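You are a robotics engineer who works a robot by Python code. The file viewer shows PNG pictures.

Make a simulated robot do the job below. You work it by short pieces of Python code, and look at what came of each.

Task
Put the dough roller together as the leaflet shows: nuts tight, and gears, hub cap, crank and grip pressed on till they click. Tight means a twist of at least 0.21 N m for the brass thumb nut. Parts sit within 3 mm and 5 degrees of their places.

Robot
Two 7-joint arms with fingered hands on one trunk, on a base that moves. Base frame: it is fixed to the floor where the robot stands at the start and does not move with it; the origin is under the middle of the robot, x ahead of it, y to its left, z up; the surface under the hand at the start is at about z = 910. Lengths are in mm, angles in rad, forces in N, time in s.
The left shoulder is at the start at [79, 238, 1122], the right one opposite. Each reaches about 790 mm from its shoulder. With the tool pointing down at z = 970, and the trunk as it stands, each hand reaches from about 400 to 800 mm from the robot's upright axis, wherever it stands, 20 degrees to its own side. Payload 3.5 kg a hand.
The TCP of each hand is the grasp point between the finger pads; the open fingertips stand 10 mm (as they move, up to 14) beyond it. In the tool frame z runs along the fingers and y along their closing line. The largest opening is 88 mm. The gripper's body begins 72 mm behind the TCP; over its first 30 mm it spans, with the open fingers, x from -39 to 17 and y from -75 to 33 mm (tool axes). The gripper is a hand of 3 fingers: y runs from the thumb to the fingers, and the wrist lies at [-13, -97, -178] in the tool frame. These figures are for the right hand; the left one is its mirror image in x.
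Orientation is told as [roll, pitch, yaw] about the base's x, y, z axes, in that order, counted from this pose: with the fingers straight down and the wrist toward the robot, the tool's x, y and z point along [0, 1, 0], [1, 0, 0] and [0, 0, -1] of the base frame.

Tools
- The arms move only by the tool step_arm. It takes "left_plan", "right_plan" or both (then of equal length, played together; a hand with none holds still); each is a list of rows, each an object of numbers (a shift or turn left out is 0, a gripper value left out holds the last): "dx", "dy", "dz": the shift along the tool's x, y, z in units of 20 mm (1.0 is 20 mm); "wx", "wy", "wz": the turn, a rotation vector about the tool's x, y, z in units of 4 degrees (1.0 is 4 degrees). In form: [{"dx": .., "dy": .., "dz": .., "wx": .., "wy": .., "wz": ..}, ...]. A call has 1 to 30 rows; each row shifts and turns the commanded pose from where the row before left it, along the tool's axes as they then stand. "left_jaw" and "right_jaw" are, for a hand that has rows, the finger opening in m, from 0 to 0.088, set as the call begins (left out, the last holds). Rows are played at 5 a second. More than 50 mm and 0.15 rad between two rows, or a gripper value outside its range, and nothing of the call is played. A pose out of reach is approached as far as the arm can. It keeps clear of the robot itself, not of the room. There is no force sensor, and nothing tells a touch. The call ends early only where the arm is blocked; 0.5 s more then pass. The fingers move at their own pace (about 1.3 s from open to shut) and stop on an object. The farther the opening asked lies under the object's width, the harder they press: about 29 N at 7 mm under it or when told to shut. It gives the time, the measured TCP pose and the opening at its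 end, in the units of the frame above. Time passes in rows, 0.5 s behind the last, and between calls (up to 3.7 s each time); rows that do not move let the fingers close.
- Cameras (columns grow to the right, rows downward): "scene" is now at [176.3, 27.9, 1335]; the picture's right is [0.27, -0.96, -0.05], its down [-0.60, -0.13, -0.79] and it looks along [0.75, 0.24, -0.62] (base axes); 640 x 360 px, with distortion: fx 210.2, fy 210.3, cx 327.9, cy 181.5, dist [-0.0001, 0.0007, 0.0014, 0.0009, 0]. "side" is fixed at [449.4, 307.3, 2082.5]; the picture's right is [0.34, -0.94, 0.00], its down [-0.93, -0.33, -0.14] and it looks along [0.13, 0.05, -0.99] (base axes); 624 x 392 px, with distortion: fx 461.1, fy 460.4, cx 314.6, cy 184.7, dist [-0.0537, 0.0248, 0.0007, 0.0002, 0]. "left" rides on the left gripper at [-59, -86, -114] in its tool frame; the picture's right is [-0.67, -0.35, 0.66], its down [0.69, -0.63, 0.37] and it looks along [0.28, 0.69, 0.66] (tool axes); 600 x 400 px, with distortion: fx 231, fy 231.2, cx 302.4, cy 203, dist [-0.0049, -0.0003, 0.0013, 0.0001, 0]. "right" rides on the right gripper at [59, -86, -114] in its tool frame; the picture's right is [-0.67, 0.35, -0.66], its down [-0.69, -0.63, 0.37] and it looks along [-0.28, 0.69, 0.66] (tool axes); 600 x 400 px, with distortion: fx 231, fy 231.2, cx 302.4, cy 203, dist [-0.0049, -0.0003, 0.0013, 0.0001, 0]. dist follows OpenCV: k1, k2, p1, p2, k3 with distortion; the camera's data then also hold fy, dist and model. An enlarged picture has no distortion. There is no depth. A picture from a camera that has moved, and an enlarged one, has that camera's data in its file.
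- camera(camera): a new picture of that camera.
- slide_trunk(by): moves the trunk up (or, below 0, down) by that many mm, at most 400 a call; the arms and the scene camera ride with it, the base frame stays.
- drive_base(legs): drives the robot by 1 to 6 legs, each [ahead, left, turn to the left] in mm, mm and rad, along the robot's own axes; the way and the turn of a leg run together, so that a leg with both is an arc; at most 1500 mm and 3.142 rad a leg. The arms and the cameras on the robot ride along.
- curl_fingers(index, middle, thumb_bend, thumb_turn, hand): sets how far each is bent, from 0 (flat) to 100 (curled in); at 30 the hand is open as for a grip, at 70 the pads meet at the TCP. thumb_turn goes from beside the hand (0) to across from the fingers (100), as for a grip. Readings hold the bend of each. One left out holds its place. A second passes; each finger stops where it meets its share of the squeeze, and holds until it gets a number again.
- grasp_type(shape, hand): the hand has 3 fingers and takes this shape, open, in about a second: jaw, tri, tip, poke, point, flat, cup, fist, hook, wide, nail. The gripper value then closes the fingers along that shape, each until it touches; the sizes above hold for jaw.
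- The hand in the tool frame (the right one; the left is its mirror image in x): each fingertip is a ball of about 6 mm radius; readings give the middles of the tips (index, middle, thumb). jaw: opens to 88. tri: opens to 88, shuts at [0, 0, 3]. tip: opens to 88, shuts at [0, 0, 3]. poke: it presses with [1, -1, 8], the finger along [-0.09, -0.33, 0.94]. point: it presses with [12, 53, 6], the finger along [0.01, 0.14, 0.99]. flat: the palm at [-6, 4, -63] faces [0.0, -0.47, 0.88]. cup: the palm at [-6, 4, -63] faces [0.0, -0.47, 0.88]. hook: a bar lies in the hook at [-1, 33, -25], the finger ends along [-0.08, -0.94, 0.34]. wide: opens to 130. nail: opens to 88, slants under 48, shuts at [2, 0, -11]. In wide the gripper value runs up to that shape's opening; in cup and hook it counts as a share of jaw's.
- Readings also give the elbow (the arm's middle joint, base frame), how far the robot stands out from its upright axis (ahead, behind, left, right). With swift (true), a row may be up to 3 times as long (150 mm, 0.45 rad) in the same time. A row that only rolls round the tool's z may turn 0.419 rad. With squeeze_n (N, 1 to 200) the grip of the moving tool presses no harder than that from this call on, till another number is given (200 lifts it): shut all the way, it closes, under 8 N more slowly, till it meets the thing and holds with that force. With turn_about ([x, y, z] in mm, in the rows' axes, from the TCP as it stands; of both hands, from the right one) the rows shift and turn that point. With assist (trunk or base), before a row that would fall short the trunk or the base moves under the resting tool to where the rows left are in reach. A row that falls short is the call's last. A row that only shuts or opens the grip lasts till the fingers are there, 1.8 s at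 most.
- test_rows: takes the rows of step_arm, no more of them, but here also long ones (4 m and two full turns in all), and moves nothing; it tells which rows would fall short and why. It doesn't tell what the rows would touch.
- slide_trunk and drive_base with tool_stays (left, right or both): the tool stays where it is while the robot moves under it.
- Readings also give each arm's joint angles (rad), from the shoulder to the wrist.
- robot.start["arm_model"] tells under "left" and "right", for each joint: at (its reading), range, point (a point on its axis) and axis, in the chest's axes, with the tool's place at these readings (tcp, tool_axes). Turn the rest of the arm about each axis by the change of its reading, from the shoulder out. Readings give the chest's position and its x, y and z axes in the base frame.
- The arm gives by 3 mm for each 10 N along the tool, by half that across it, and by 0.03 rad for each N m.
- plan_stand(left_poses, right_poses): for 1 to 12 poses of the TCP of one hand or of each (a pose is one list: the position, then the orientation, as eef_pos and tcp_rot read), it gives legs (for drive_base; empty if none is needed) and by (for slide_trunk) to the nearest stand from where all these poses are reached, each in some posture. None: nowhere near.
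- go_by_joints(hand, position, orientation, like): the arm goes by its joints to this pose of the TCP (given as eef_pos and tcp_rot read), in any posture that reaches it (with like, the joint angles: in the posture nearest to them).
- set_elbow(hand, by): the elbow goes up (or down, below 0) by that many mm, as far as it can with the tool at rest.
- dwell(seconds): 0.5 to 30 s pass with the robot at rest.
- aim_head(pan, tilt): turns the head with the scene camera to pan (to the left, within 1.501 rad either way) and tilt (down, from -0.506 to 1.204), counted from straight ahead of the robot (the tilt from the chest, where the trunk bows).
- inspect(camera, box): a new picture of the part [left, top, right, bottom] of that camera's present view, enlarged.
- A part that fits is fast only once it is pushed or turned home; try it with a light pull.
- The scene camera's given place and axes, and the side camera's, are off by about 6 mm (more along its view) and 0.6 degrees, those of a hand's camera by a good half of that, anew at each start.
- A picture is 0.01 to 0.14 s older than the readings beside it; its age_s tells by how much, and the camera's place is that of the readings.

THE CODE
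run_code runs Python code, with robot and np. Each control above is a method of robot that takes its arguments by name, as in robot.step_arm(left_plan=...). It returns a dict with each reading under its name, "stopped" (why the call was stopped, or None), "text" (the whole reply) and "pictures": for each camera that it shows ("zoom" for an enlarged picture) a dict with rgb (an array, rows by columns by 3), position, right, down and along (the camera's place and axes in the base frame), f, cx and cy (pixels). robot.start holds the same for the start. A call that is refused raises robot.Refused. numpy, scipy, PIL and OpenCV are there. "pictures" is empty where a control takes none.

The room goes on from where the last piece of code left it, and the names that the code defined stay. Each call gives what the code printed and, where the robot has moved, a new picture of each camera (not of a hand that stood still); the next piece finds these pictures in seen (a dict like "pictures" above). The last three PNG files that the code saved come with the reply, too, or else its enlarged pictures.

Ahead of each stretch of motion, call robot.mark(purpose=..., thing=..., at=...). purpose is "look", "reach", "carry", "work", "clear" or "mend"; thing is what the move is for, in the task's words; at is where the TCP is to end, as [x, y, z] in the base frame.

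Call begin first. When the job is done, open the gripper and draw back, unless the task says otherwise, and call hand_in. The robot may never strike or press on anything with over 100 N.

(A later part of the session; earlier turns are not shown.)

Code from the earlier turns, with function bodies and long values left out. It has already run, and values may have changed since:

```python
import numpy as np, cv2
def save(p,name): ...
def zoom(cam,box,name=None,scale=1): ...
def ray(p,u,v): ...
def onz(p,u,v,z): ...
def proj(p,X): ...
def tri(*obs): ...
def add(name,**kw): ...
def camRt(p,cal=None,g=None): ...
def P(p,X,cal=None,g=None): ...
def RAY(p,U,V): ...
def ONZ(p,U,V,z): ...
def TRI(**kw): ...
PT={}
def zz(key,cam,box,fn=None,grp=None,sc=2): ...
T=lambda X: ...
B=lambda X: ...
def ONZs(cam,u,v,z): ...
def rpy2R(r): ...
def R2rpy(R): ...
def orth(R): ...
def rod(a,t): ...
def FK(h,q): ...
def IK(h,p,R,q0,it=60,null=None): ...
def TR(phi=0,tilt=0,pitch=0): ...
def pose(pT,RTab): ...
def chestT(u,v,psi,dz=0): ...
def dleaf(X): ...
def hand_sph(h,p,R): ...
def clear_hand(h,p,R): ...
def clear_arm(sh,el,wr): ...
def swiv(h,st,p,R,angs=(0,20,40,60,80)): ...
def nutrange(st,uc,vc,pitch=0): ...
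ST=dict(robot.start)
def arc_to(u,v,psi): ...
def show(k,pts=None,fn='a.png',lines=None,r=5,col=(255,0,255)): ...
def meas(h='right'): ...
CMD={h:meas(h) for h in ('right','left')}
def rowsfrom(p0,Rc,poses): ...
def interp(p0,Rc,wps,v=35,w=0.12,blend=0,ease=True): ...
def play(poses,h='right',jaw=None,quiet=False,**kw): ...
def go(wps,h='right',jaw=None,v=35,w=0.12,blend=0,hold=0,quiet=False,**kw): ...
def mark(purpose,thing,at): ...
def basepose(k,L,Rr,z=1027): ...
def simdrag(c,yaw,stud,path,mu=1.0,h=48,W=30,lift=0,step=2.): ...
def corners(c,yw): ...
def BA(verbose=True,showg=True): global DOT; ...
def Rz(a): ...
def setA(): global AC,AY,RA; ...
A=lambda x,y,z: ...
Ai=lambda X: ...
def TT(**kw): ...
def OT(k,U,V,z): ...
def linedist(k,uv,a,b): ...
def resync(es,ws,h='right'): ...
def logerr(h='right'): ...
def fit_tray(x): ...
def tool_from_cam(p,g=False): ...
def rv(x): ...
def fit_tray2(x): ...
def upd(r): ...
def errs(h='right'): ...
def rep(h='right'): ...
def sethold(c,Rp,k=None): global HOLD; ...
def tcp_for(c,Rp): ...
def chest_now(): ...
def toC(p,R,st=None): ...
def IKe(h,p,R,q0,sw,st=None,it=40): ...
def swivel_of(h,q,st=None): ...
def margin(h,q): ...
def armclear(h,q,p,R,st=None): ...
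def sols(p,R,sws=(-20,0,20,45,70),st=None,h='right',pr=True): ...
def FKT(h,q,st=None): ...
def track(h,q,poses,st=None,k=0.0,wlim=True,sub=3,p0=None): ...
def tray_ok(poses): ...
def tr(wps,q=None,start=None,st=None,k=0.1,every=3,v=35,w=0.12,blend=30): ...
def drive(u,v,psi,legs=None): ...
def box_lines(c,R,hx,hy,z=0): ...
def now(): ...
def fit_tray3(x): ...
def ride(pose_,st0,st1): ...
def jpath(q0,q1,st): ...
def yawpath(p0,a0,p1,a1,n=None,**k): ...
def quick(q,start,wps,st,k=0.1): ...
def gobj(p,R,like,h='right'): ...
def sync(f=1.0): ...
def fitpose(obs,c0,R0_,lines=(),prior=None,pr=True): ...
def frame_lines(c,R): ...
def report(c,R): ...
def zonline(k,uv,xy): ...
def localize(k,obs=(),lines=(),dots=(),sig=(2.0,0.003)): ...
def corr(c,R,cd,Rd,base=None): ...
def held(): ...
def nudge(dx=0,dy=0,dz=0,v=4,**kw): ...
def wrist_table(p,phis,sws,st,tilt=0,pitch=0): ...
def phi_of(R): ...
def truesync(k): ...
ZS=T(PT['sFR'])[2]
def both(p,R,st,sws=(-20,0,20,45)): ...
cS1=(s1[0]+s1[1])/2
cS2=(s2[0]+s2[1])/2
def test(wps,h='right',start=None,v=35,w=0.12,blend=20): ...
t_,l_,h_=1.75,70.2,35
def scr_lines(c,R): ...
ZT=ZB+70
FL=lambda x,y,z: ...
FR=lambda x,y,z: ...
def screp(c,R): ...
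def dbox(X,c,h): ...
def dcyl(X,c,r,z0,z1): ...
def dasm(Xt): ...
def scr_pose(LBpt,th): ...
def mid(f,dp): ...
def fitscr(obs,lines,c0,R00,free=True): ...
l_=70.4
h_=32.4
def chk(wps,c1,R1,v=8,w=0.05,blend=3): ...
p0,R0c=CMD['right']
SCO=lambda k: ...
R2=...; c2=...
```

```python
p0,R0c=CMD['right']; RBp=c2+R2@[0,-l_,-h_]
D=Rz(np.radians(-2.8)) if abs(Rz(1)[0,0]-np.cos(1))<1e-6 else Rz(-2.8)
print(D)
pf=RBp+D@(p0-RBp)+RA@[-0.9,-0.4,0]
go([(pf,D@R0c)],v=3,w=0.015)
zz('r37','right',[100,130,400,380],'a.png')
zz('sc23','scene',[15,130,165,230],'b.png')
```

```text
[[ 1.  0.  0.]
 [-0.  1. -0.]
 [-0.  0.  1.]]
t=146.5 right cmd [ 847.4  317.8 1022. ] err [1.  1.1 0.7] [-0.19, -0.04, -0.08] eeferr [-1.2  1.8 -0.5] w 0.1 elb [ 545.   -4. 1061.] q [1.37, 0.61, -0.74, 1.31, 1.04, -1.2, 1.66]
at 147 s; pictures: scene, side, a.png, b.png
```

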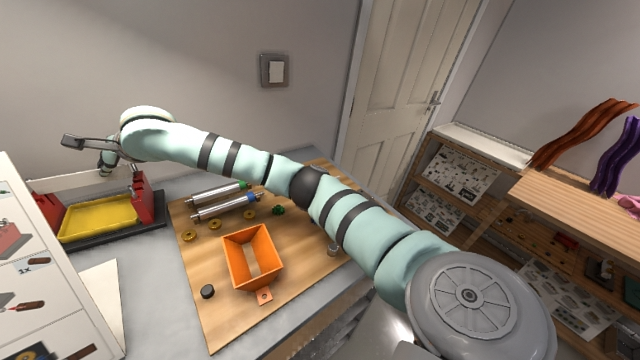

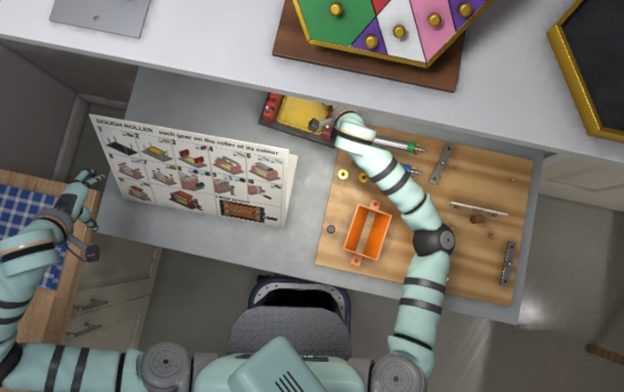

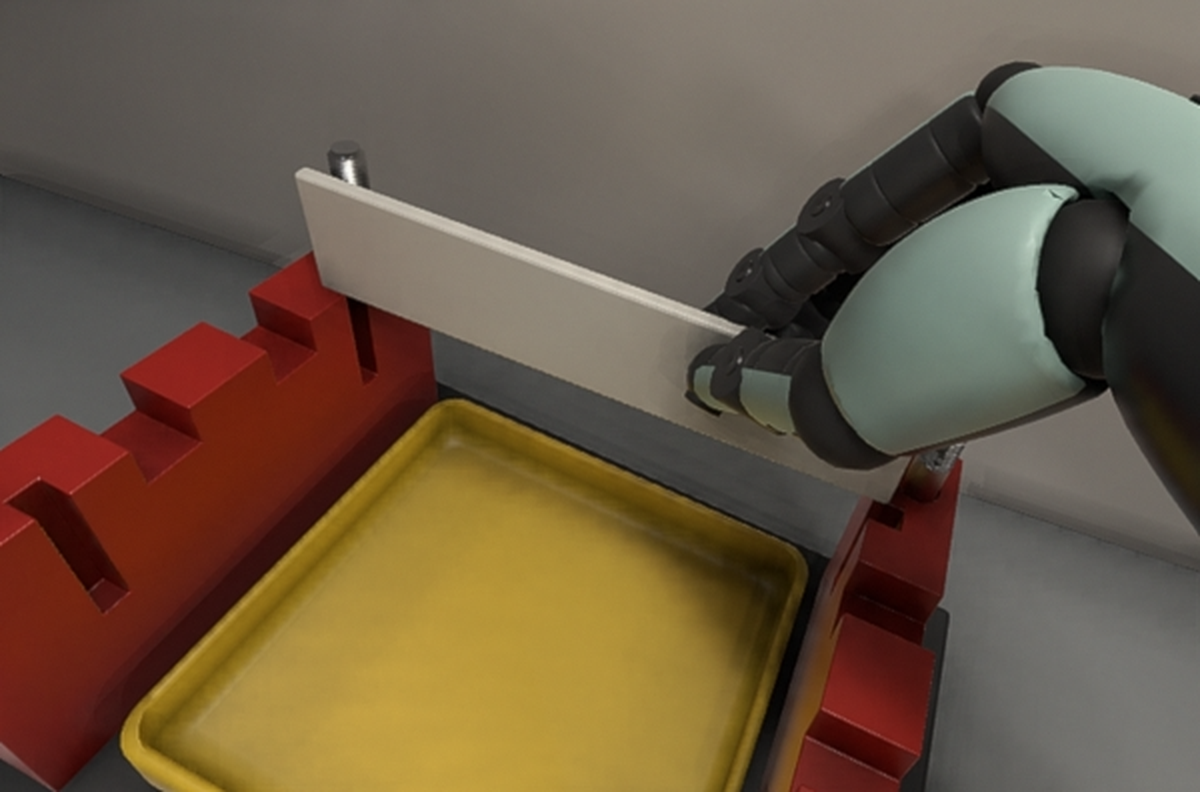

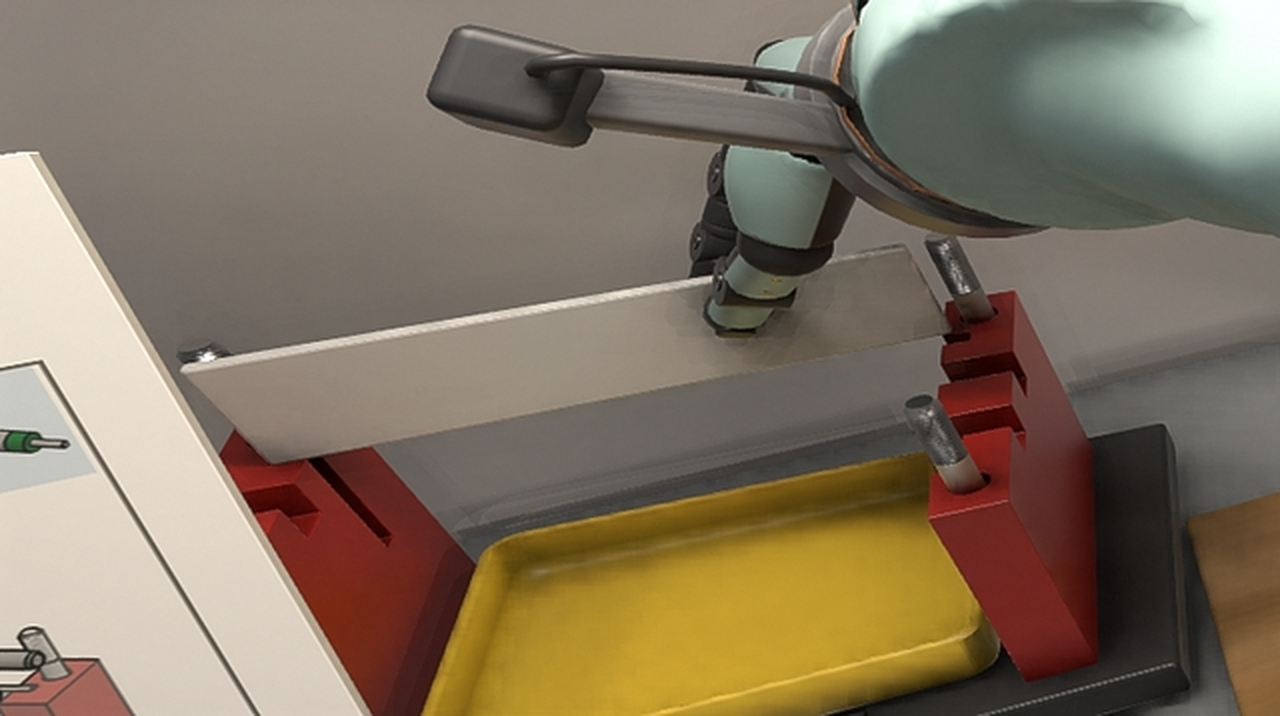

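```python
zz('r38','right',[140,185,200,245],'a.png'); zz('r39','right',[315,265,365,315],'b.png')
localize('r37',obs=[('r37',(250,291),FL(20.05,8.8,0)),('r37',(308,319),FL(20.05,-8.8,0)),('r37',(203,320),FL(8.75,8.8,0)),('r37',(121,375),FL(-8.75,8.8,0)),('r37',(187,407),FL(-8.75,-8.8,0)),('r37',(265,351),FL(8.75,-8.8,0)),('r37',(129,452),FL(-20.05,-8.8,0)),('r37',(57,414),FL(-20.05,8.8,0)),
 ('r37',(942,596),FR(20.05,-8.8,0)),('r37',(845,612),FR(8.75,8.8,0)),('r37',(935,653),FR(8.75,-8.8,0)),('r37',(820,707),FR(-8.75,8.8,0)),('r37',(963,461),FR(55.5,-8.8,0))])
localize('sc23',obs=SCO('sc23'))
c2,R2=fitpose([('r37',(295,174),(-t_,l_,0)),('r37',(304,167),(t_,l_,0)),('r37',(322,285),(-t_,l_,-h_)),('r37',(886,505),(-t_,-l_,-h_)),('sc23',(180,370),(-t_,l_,0)),('sc23',(272,464),(-t_,l_,-h_)),('sc23',(953,333),(-t_,-l_,-h_)),('sc23',(904,246),(-t_,-l_,0))],c2,R2,
 lines=[('r37',(700,308),(t_,l_,0),(t_,-l_,0)),('r37',(910,459),(-t_,-l_,0),(-t_,-l_,-h_))])
screp(c2,R2); print(Ai(OT('r37',322,285,ZT)),Ai(OT('sc23',272,464,ZT)),Ai(OT('r37',886,505,ZT)),Ai(OT('sc23',953,333,ZT)),Ai(tool_from_cam('r37',True)[0]))
```

```text
loc [-1.   0.2 -0.4] [0.01, 0.01, -0.04] res [-3.  1.  1.  0. -2.  1. -2. -1.  2.  1.  1.  0.  1. -1.  0. -0.  1.  1. -0. -0. -1. -0. -1.  0.  1. -1.]
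loc [-1.6  0.3  0.6] [0.13, -0.02, -0.08] res [-1.  1.  2.  2.  1. -1.  0. -1. -3. -1.  1.  2. -0. -1. -0.  0.]
fit [ 847.5  351.1 1031.8] [0.25, -0.47, -0.66] sd [0.21, 0.12, 0.17, 0.13, 0.39, 0.15] res [-3. -2.  1. -2. -2.  0.  0. -0.  3.  1.  2.  0. -2. -1.  0.  2. -0. -1.]
  rot in A [-0.27, -0.85, 2.33] {'LB': [29.8, 71.7, 999.0], 'LT': [29.3, 71.8, 1031.4], 'RB': [35.5, -69.0, 999.7], 'RT': [35.0, -68.9, 1032.1]}
[ 29.2  72.6 997.6] [ 30.5  73.1 997.6] [ 35.2 -69.3 997.6] [ 36.3 -68.9 997.6] [  35.4  -30.4 1022.3]
at 147 s; pictures: a.png, b.png
```

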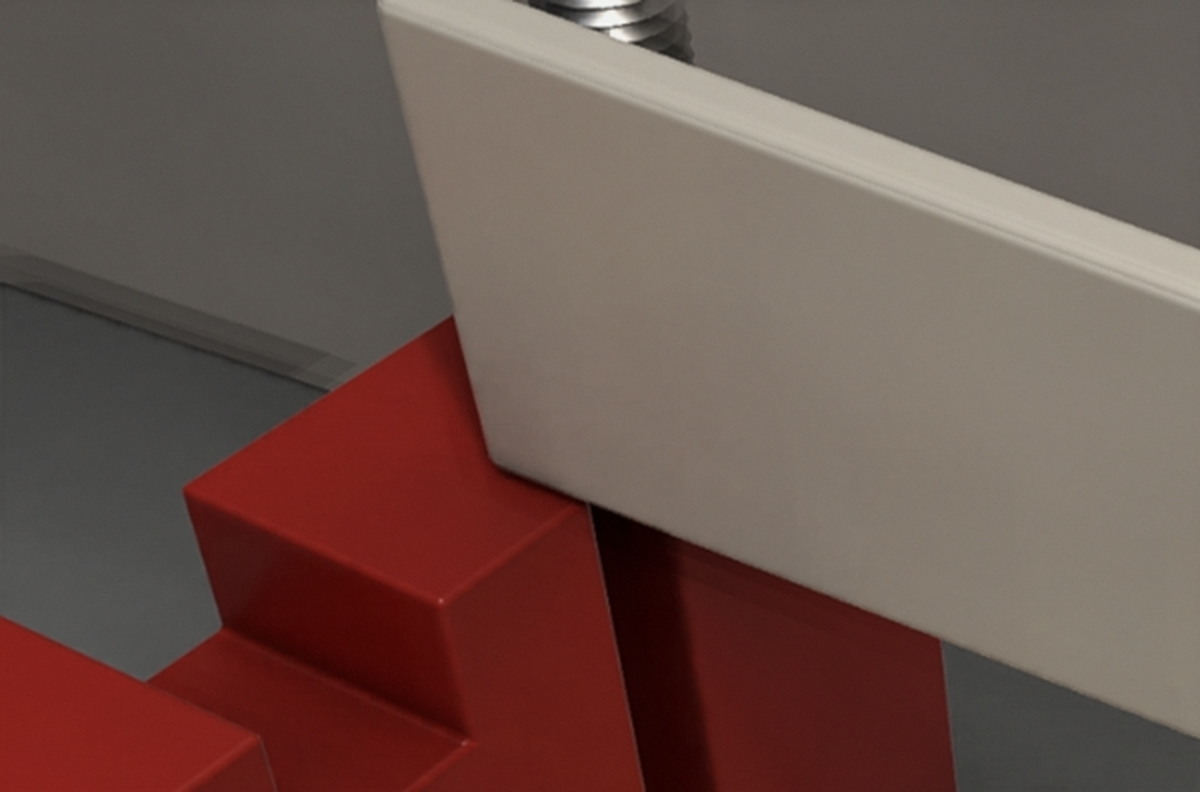

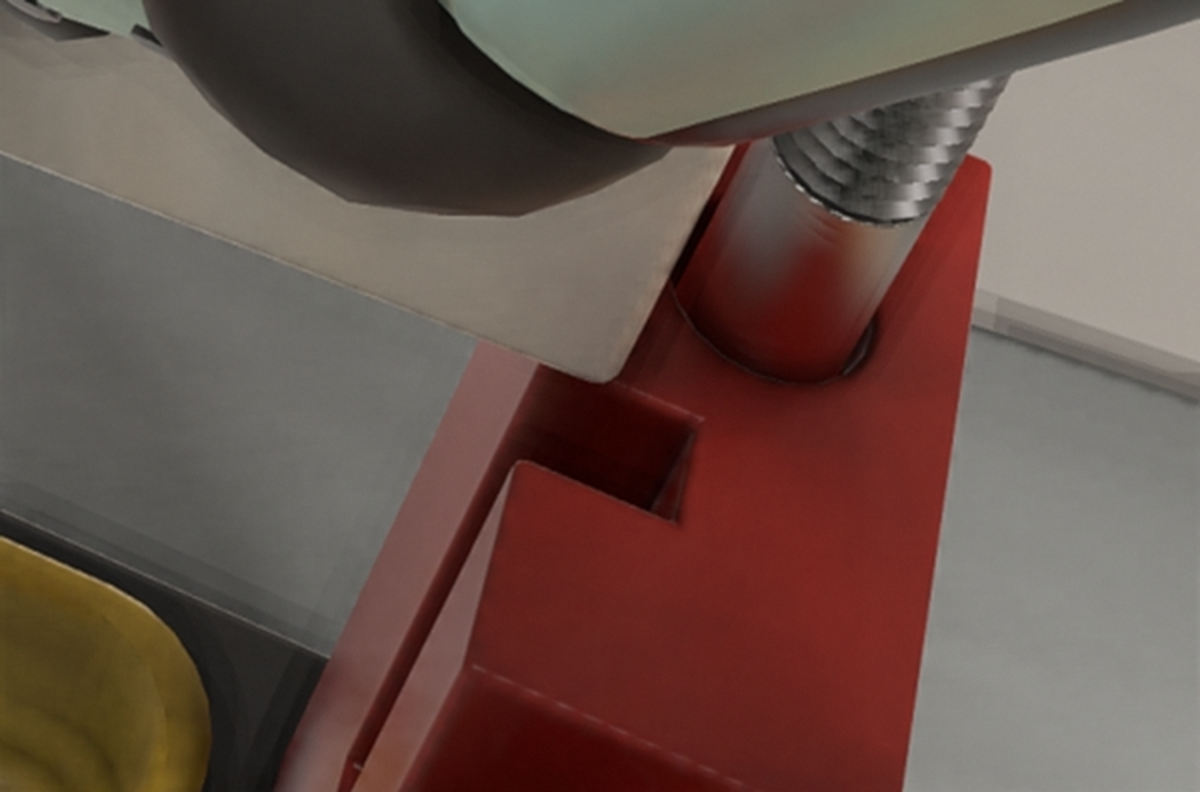

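```python
p0,R0c=CMD['right']; D=Rz(-2.6)
go([(p0+RA@[-2.2,-1.5,0],D@R0c)],v=1.2,w=0.015)
zz('r40','right',[100,130,400,380],'a.png')
zz('r41','right',[135,185,195,245],'b.png'); zz('r42','right',[315,265,365,315],'c.png')
```

```text
t=147.6 right cmd [ 845.   316.5 1022. ] err [-0.5  2.1 -0.3] [-0.03, -0.21, 0.09] eeferr [-2.3  2.5  0.2] w 0.1 elb [ 544.   -3. 1062.] q [1.36, 0.61, -0.74, 1.35, 1.0, -1.24, 1.74]
at 148 s; pictures: scene, side, a.png, b.png, c.png
```

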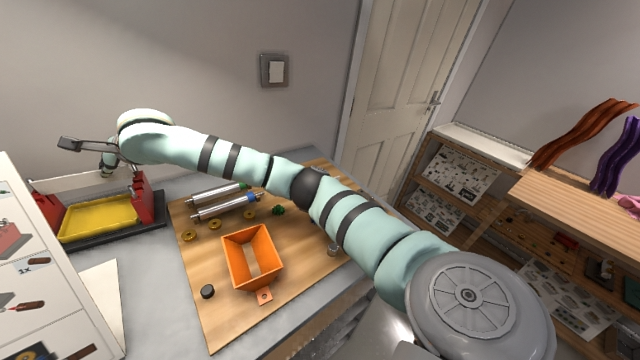

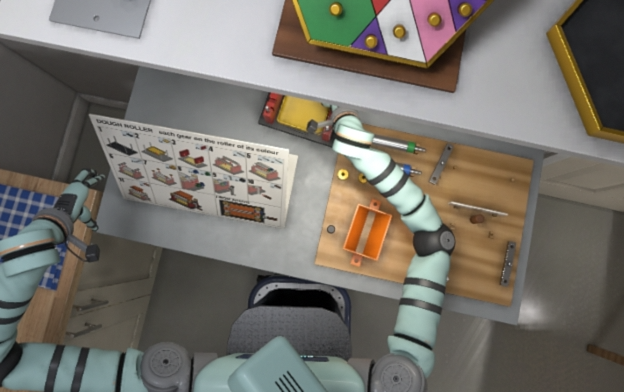

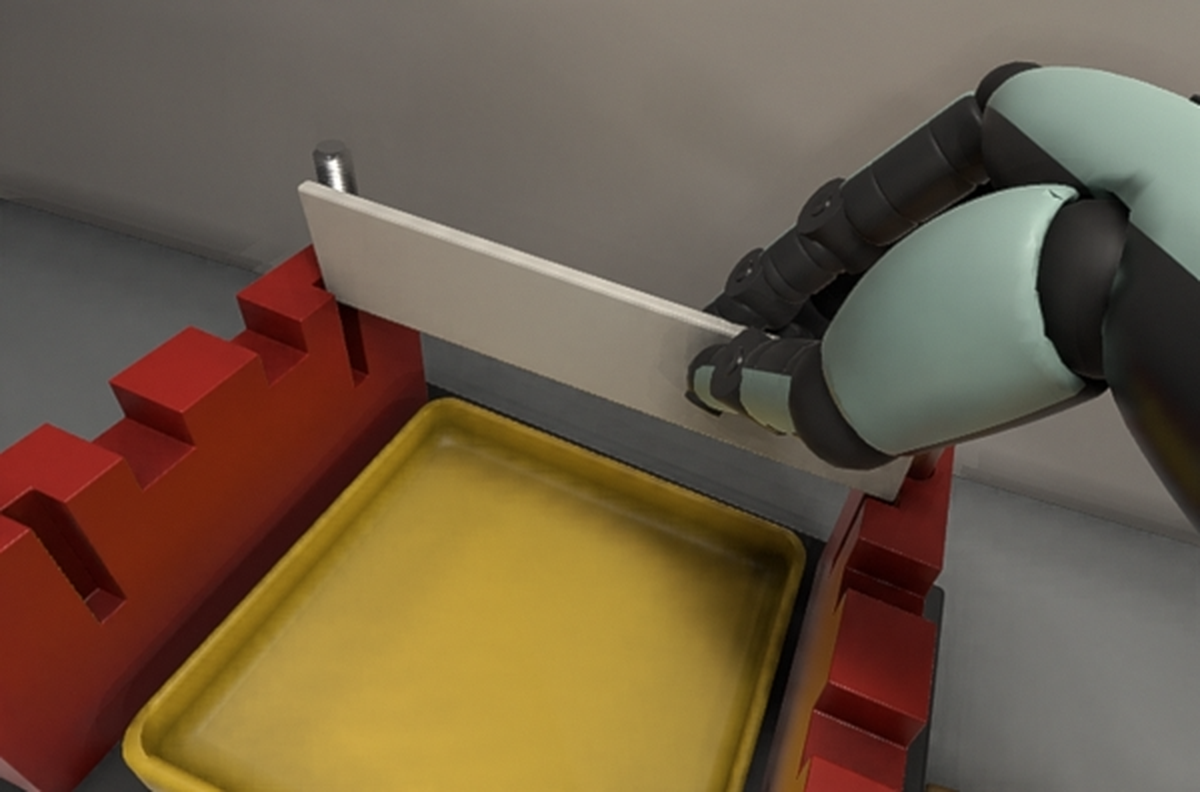

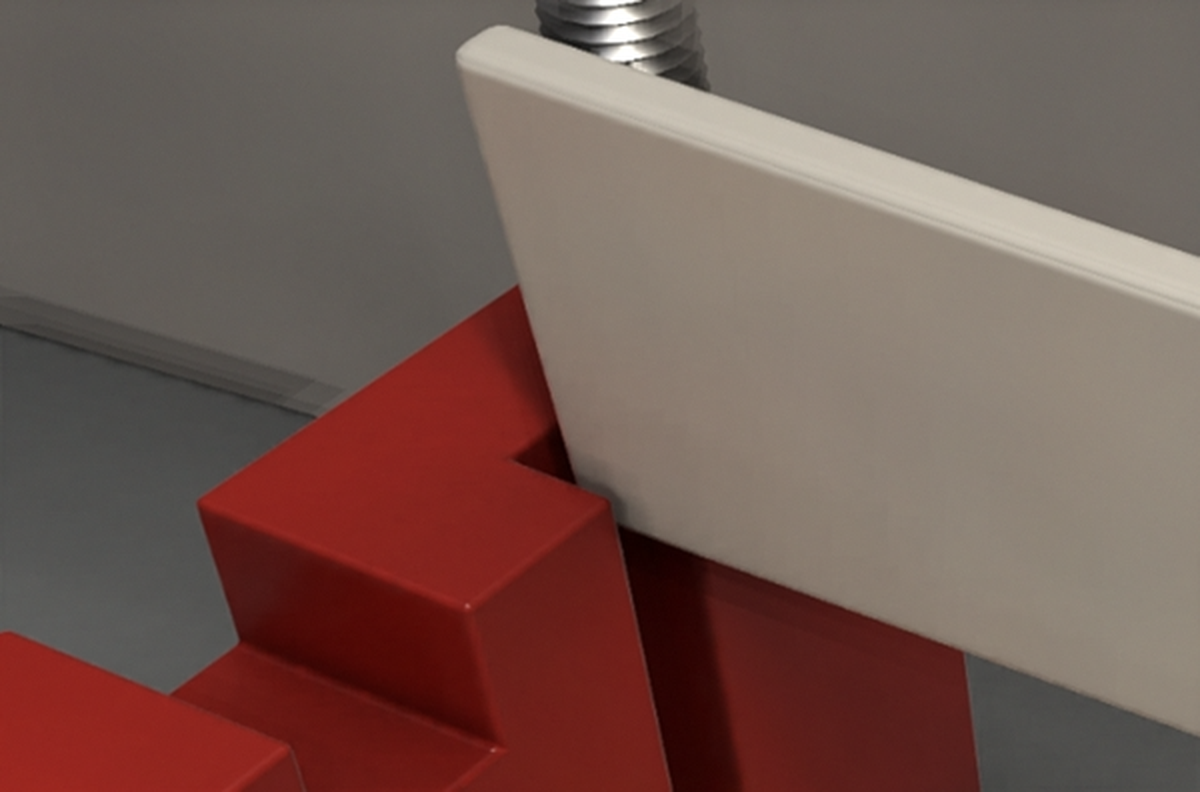

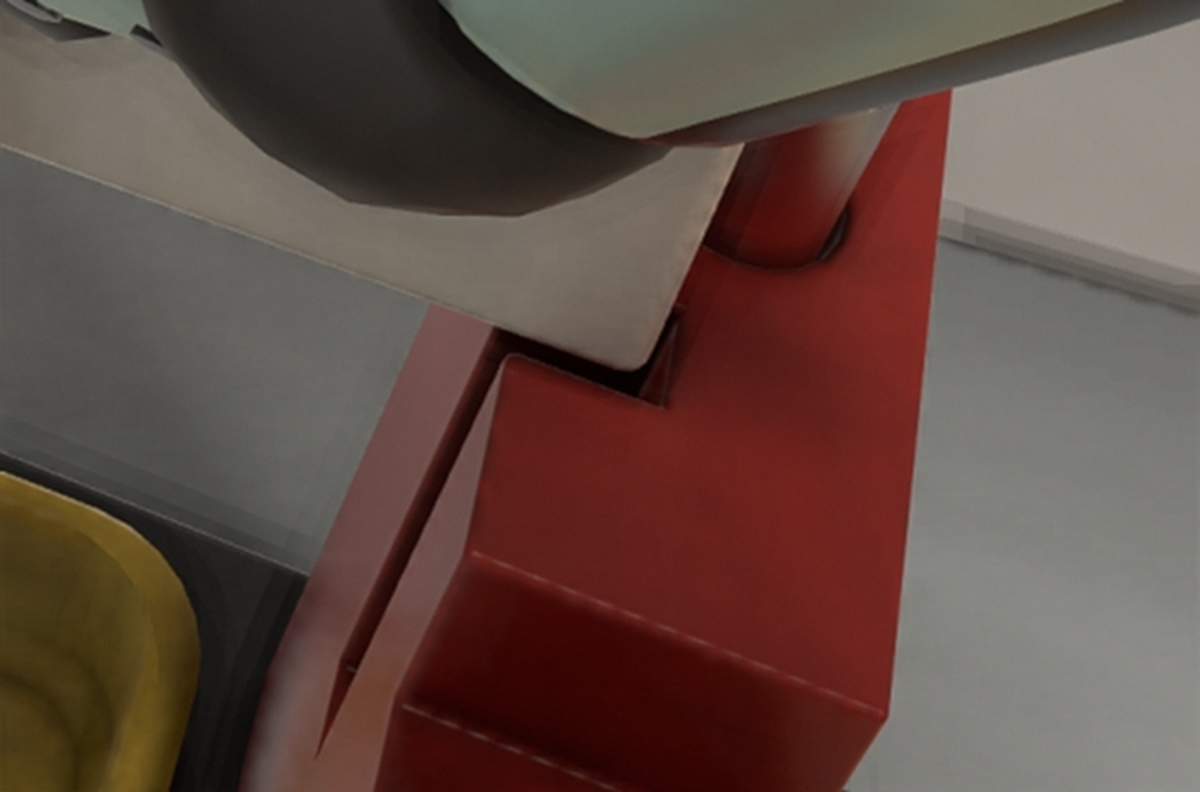

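```python
mark('carry','scraper',CMD['right'][0]+[0,0,-25])
nudge(-0.2,0.8,-9,v=3)
zz('r43','right',[100,130,400,380],'a.png')
zz('r44','right',[315,250,375,310],'b.png'); zz('sc24','scene',[15,130,165,230],'c.png')
```

```text
t=148.9 right cmd [ 844.9  317.3 1013. ] err [1.5 1.  2. ] [0.02, -0.2, 0.1] eeferr [-0.8  1.7  0.5] w 0.1 elb [ 543.   -5. 1062.] q [1.35, 0.62, -0.77, 1.34, 0.99, -1.21, 1.74]
at 149 s; pictures: scene, right, side, a.png, b.png, c.png
```

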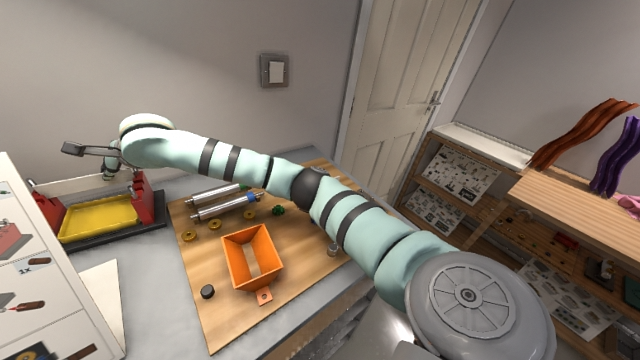

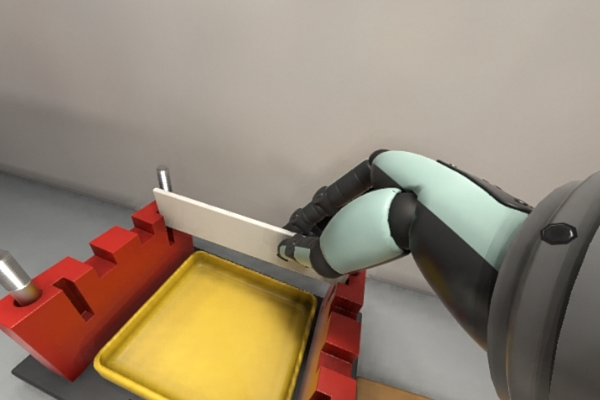

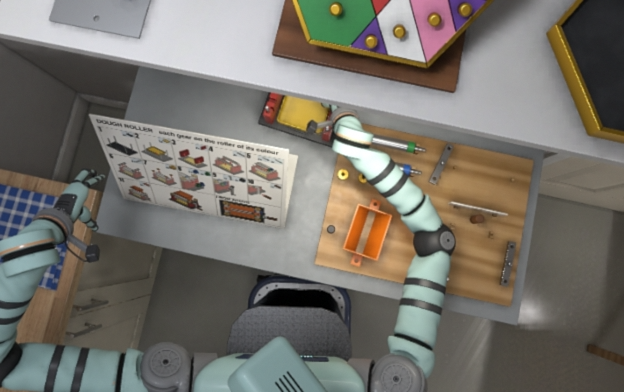

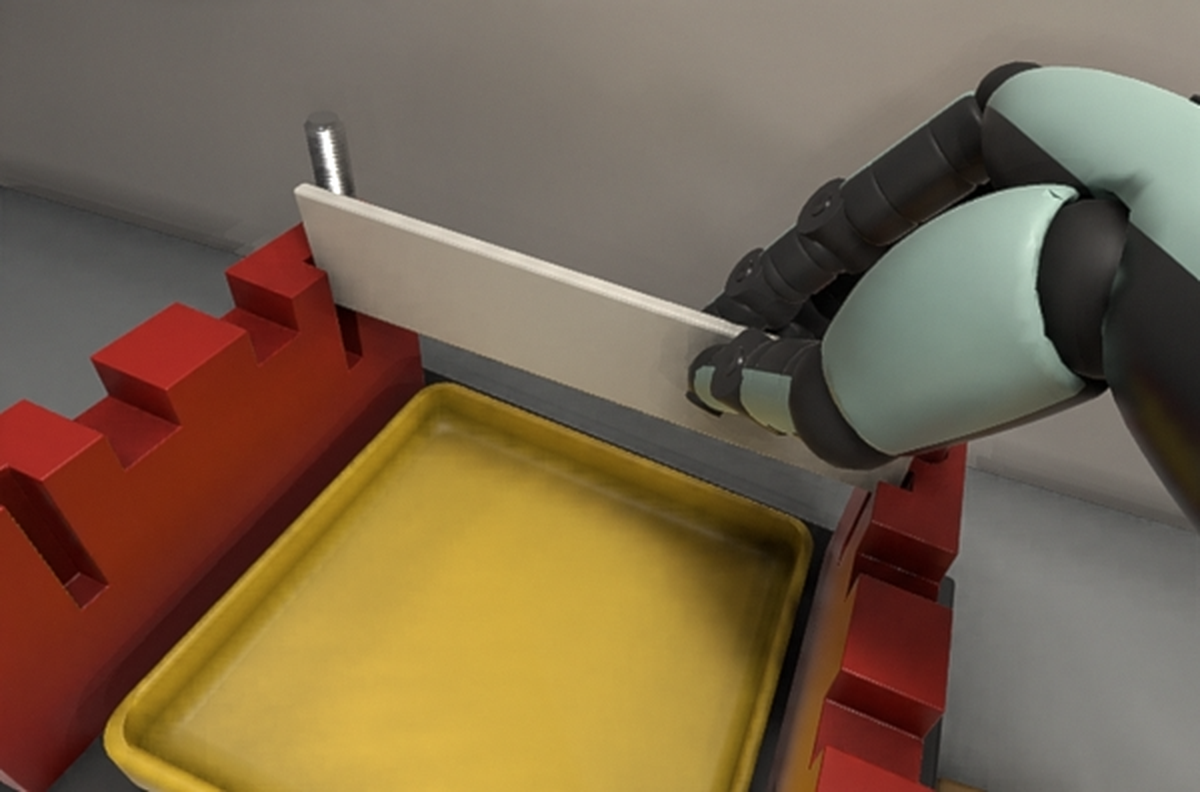

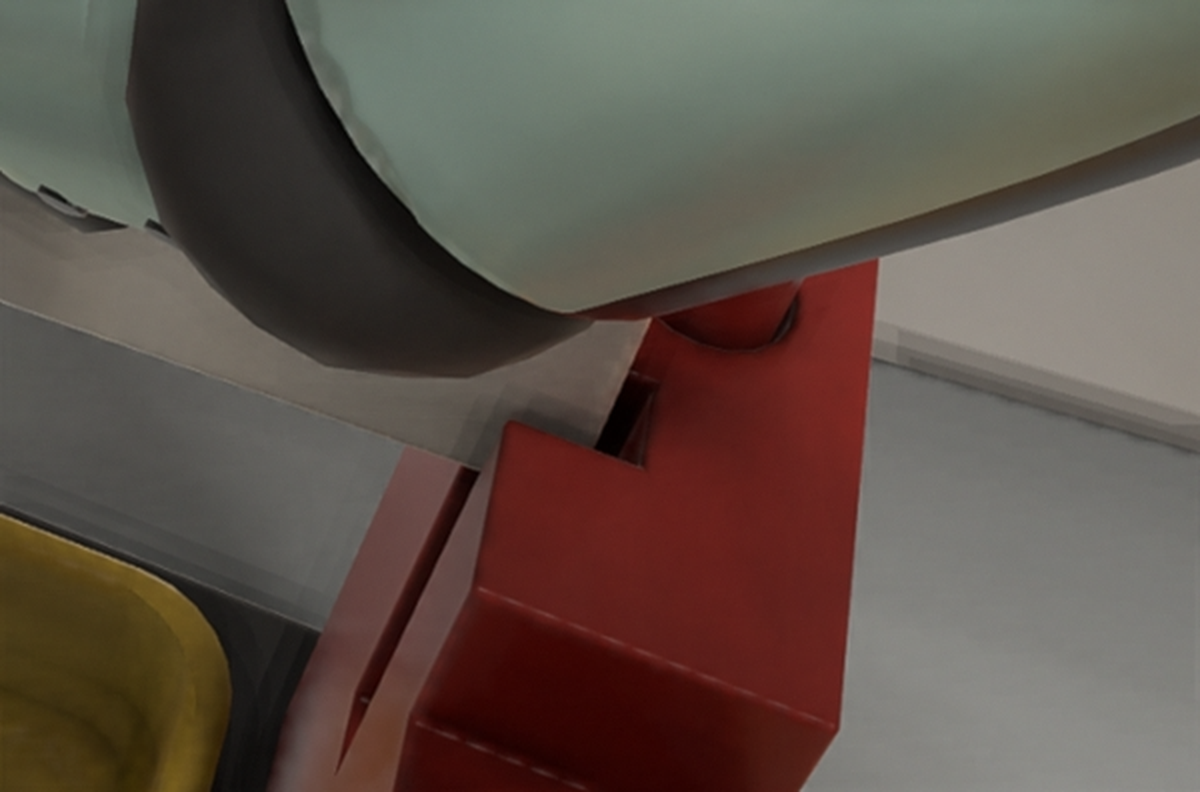

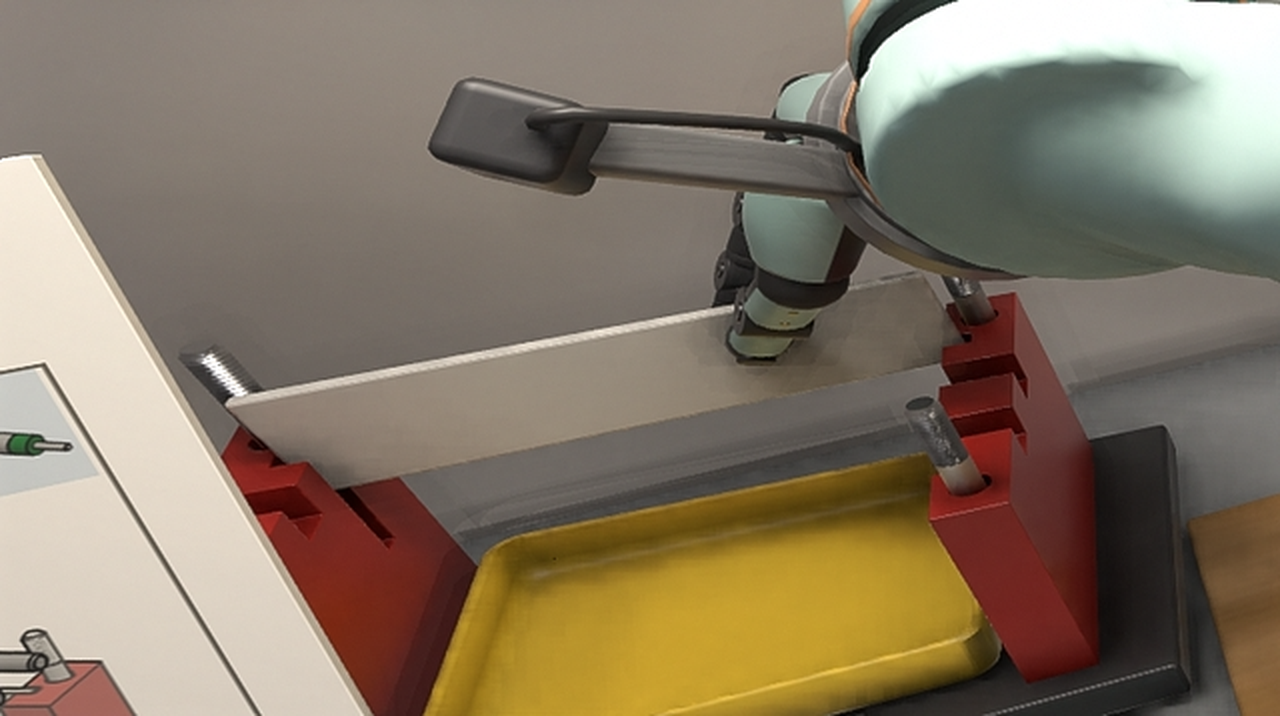

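```python
nudge(0,0,-19,v=5)
mark('clear','scraper',CMD['right'][0]+[0,-20,60])
go([CMD['right']],jaw=16,hold=1)
zz('r45','right',[100,130,400,380],'a.png'); zz('sc25','scene',[15,130,165,230],'b.png')
```

```text
t=150.3 right cmd [844.9 317.3 994. ] err [0.9 1.1 0.5] [-0.01, -0.16, 0.1] eeferr [-1.3  2.3  0.5] w 0.1 elb [ 542.   -5. 1050.] q [1.32, 0.61, -0.77, 1.34, 0.95, -1.18, 1.74] 
t=151.7 right cmd [844.9 317.3 994. ] err [0.7 0.9 0.9] [0.01, -0.15, 0.12] eeferr [-1.5  2.   0.9] w 15.6 elb [ 542.   -5. 1050.] q [1.32, 0.61, -0.77, 1.34, 0.95, -1.18, 1.74]
at 152 s; pictures: scene, right, side, a.png, b.png
```

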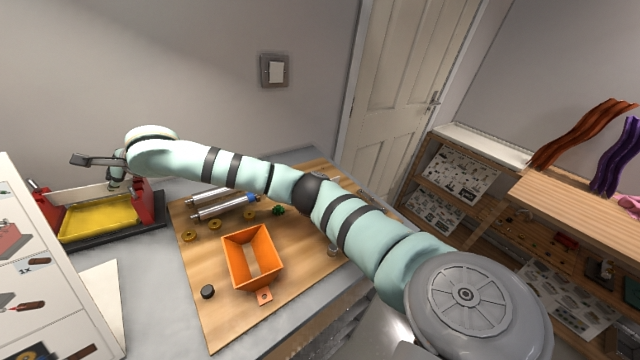

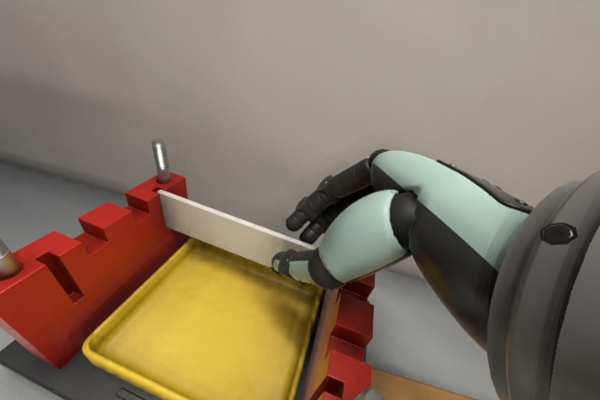

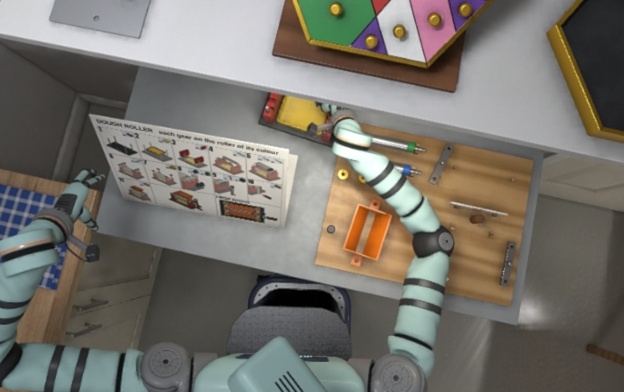

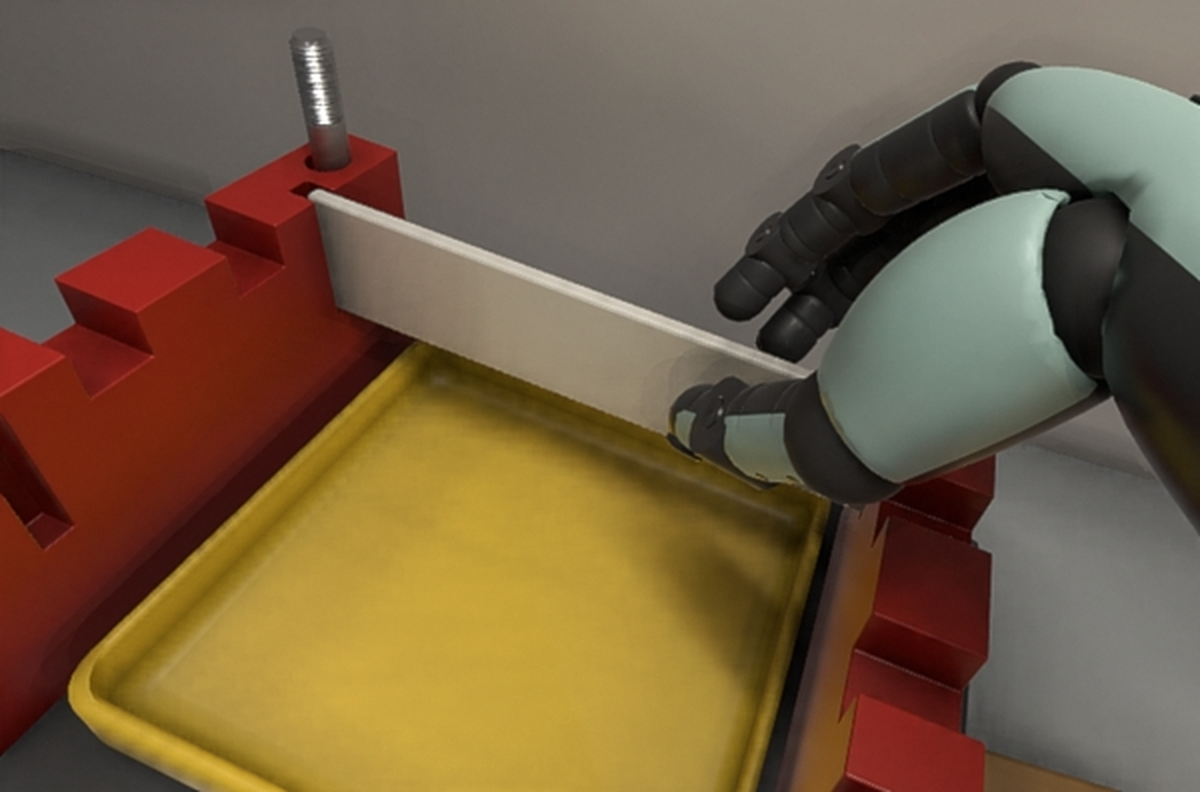

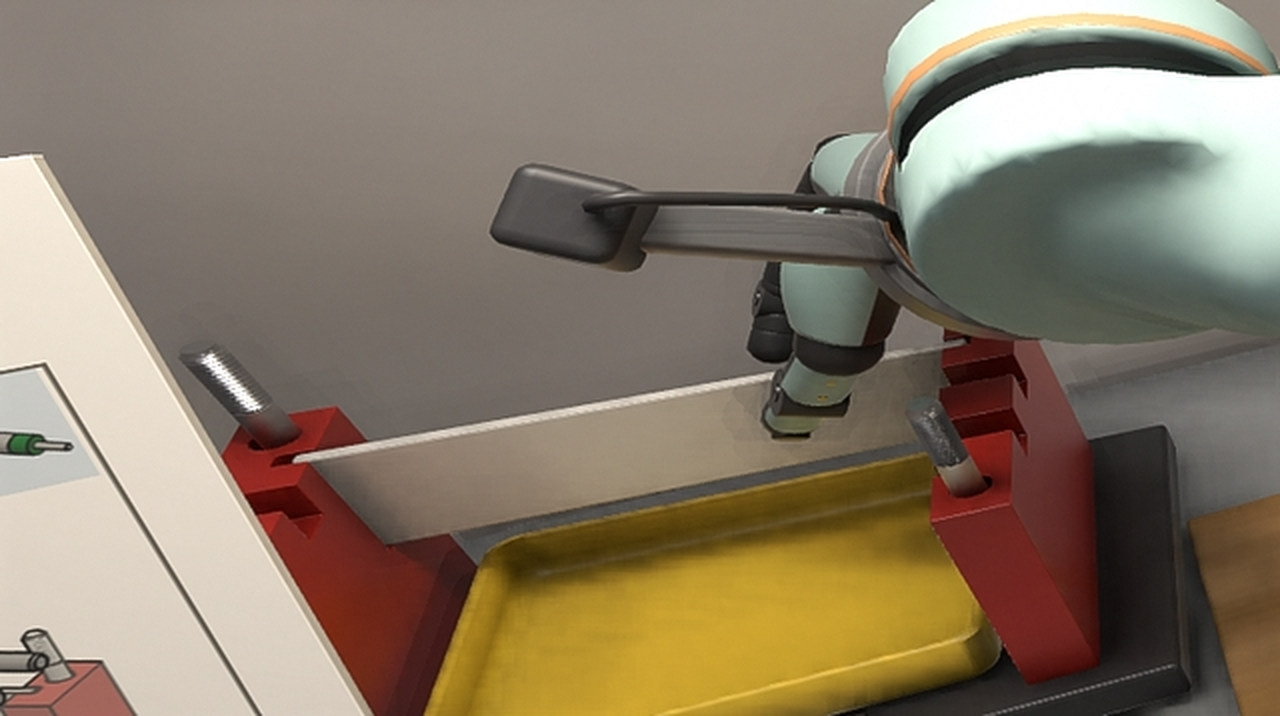

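```python
print(cS1,cS2,{k:T(v).round(1).tolist() for k,v in PT.items()})
zz('sd35','side',[440,180,520,250],'a.png')
show('sd35',fn='a.png',lines=scr_lines(np.array(cS2),np.eye(3)),pts={'g':PT['grip']})
show('r28',fn='b.png',lines=scr_lines(np.array(cS2),np.eye(3)),pts={'g':PT['grip']})
show('r29',fn='c.png',lines=scr_lines(np.array(cS2),np.eye(3)),pts={'g':PT['grip']})
```

```text
[ 659.9 -124.5  954.3] [ 604.6 -123.9  955. ] {'n1': [675.6, 221.7, 933.5], 'n2': [678.9, 168.8, 933.4], 'n3': [666.6, 92.4, 933.5], 'n4': [517.1, -54.4, 933.4], 'bAn': [714.3, -6.9, 931.5], 'bAf': [799.1, -29.9, 931.4], 'fAf': [557.9, 15.4, 989.1], 'fAn': [470.8, 28.0, 989.1], 'fBl': [515.7, -106.9, 989.1], 'fBr': [558.7, -183.7, 989.1], 'bBf': [586.6, -228.0, 931.5], 'bBn': [498.8, -225.6, 931.5], 'hn': [470.7, 144.9, 924.0], 'cap': [534.2, 222.9, 932.2], 'hfl': [607.2, 172.0, 963.5], 'hfr': [596.8, 85.5, 963.5], 'hnl': [493.5, 186.0, 963.5], 'hnr': [482.9, 99.5, 963.5], 'gg': [647.8, 23.5, 940.7], 'gb': [569.9, -45.6, 940.7], 'ch': [475.5, -18.8, 941.6], 'cp': [475.2, -74.0, 955.9], 'grip': [633.3, -126.0, 964.6], 'sFL': [779.5, 432.3, 1027.6], 'sFR': [763.7, 283.1, 1027.6], 'sRR': [851.2, 273.8, 1027.7], 'sRL': [867.0, 422.9, 1027.6], 'oFL': [762.6, 680.5, 1027.6], 'oFR': [761.8, 530.6, 1027.7], 'oRR': [849.8, 530.1, 1027.6], 'oRL': [850.6, 680.1, 1027.6], 'bbl': [819.0, 244.0, 918.3], 'hf': [619.6, 126.7, 924.0]}
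at 152 s; pictures: a.png, b.png, c.png
```

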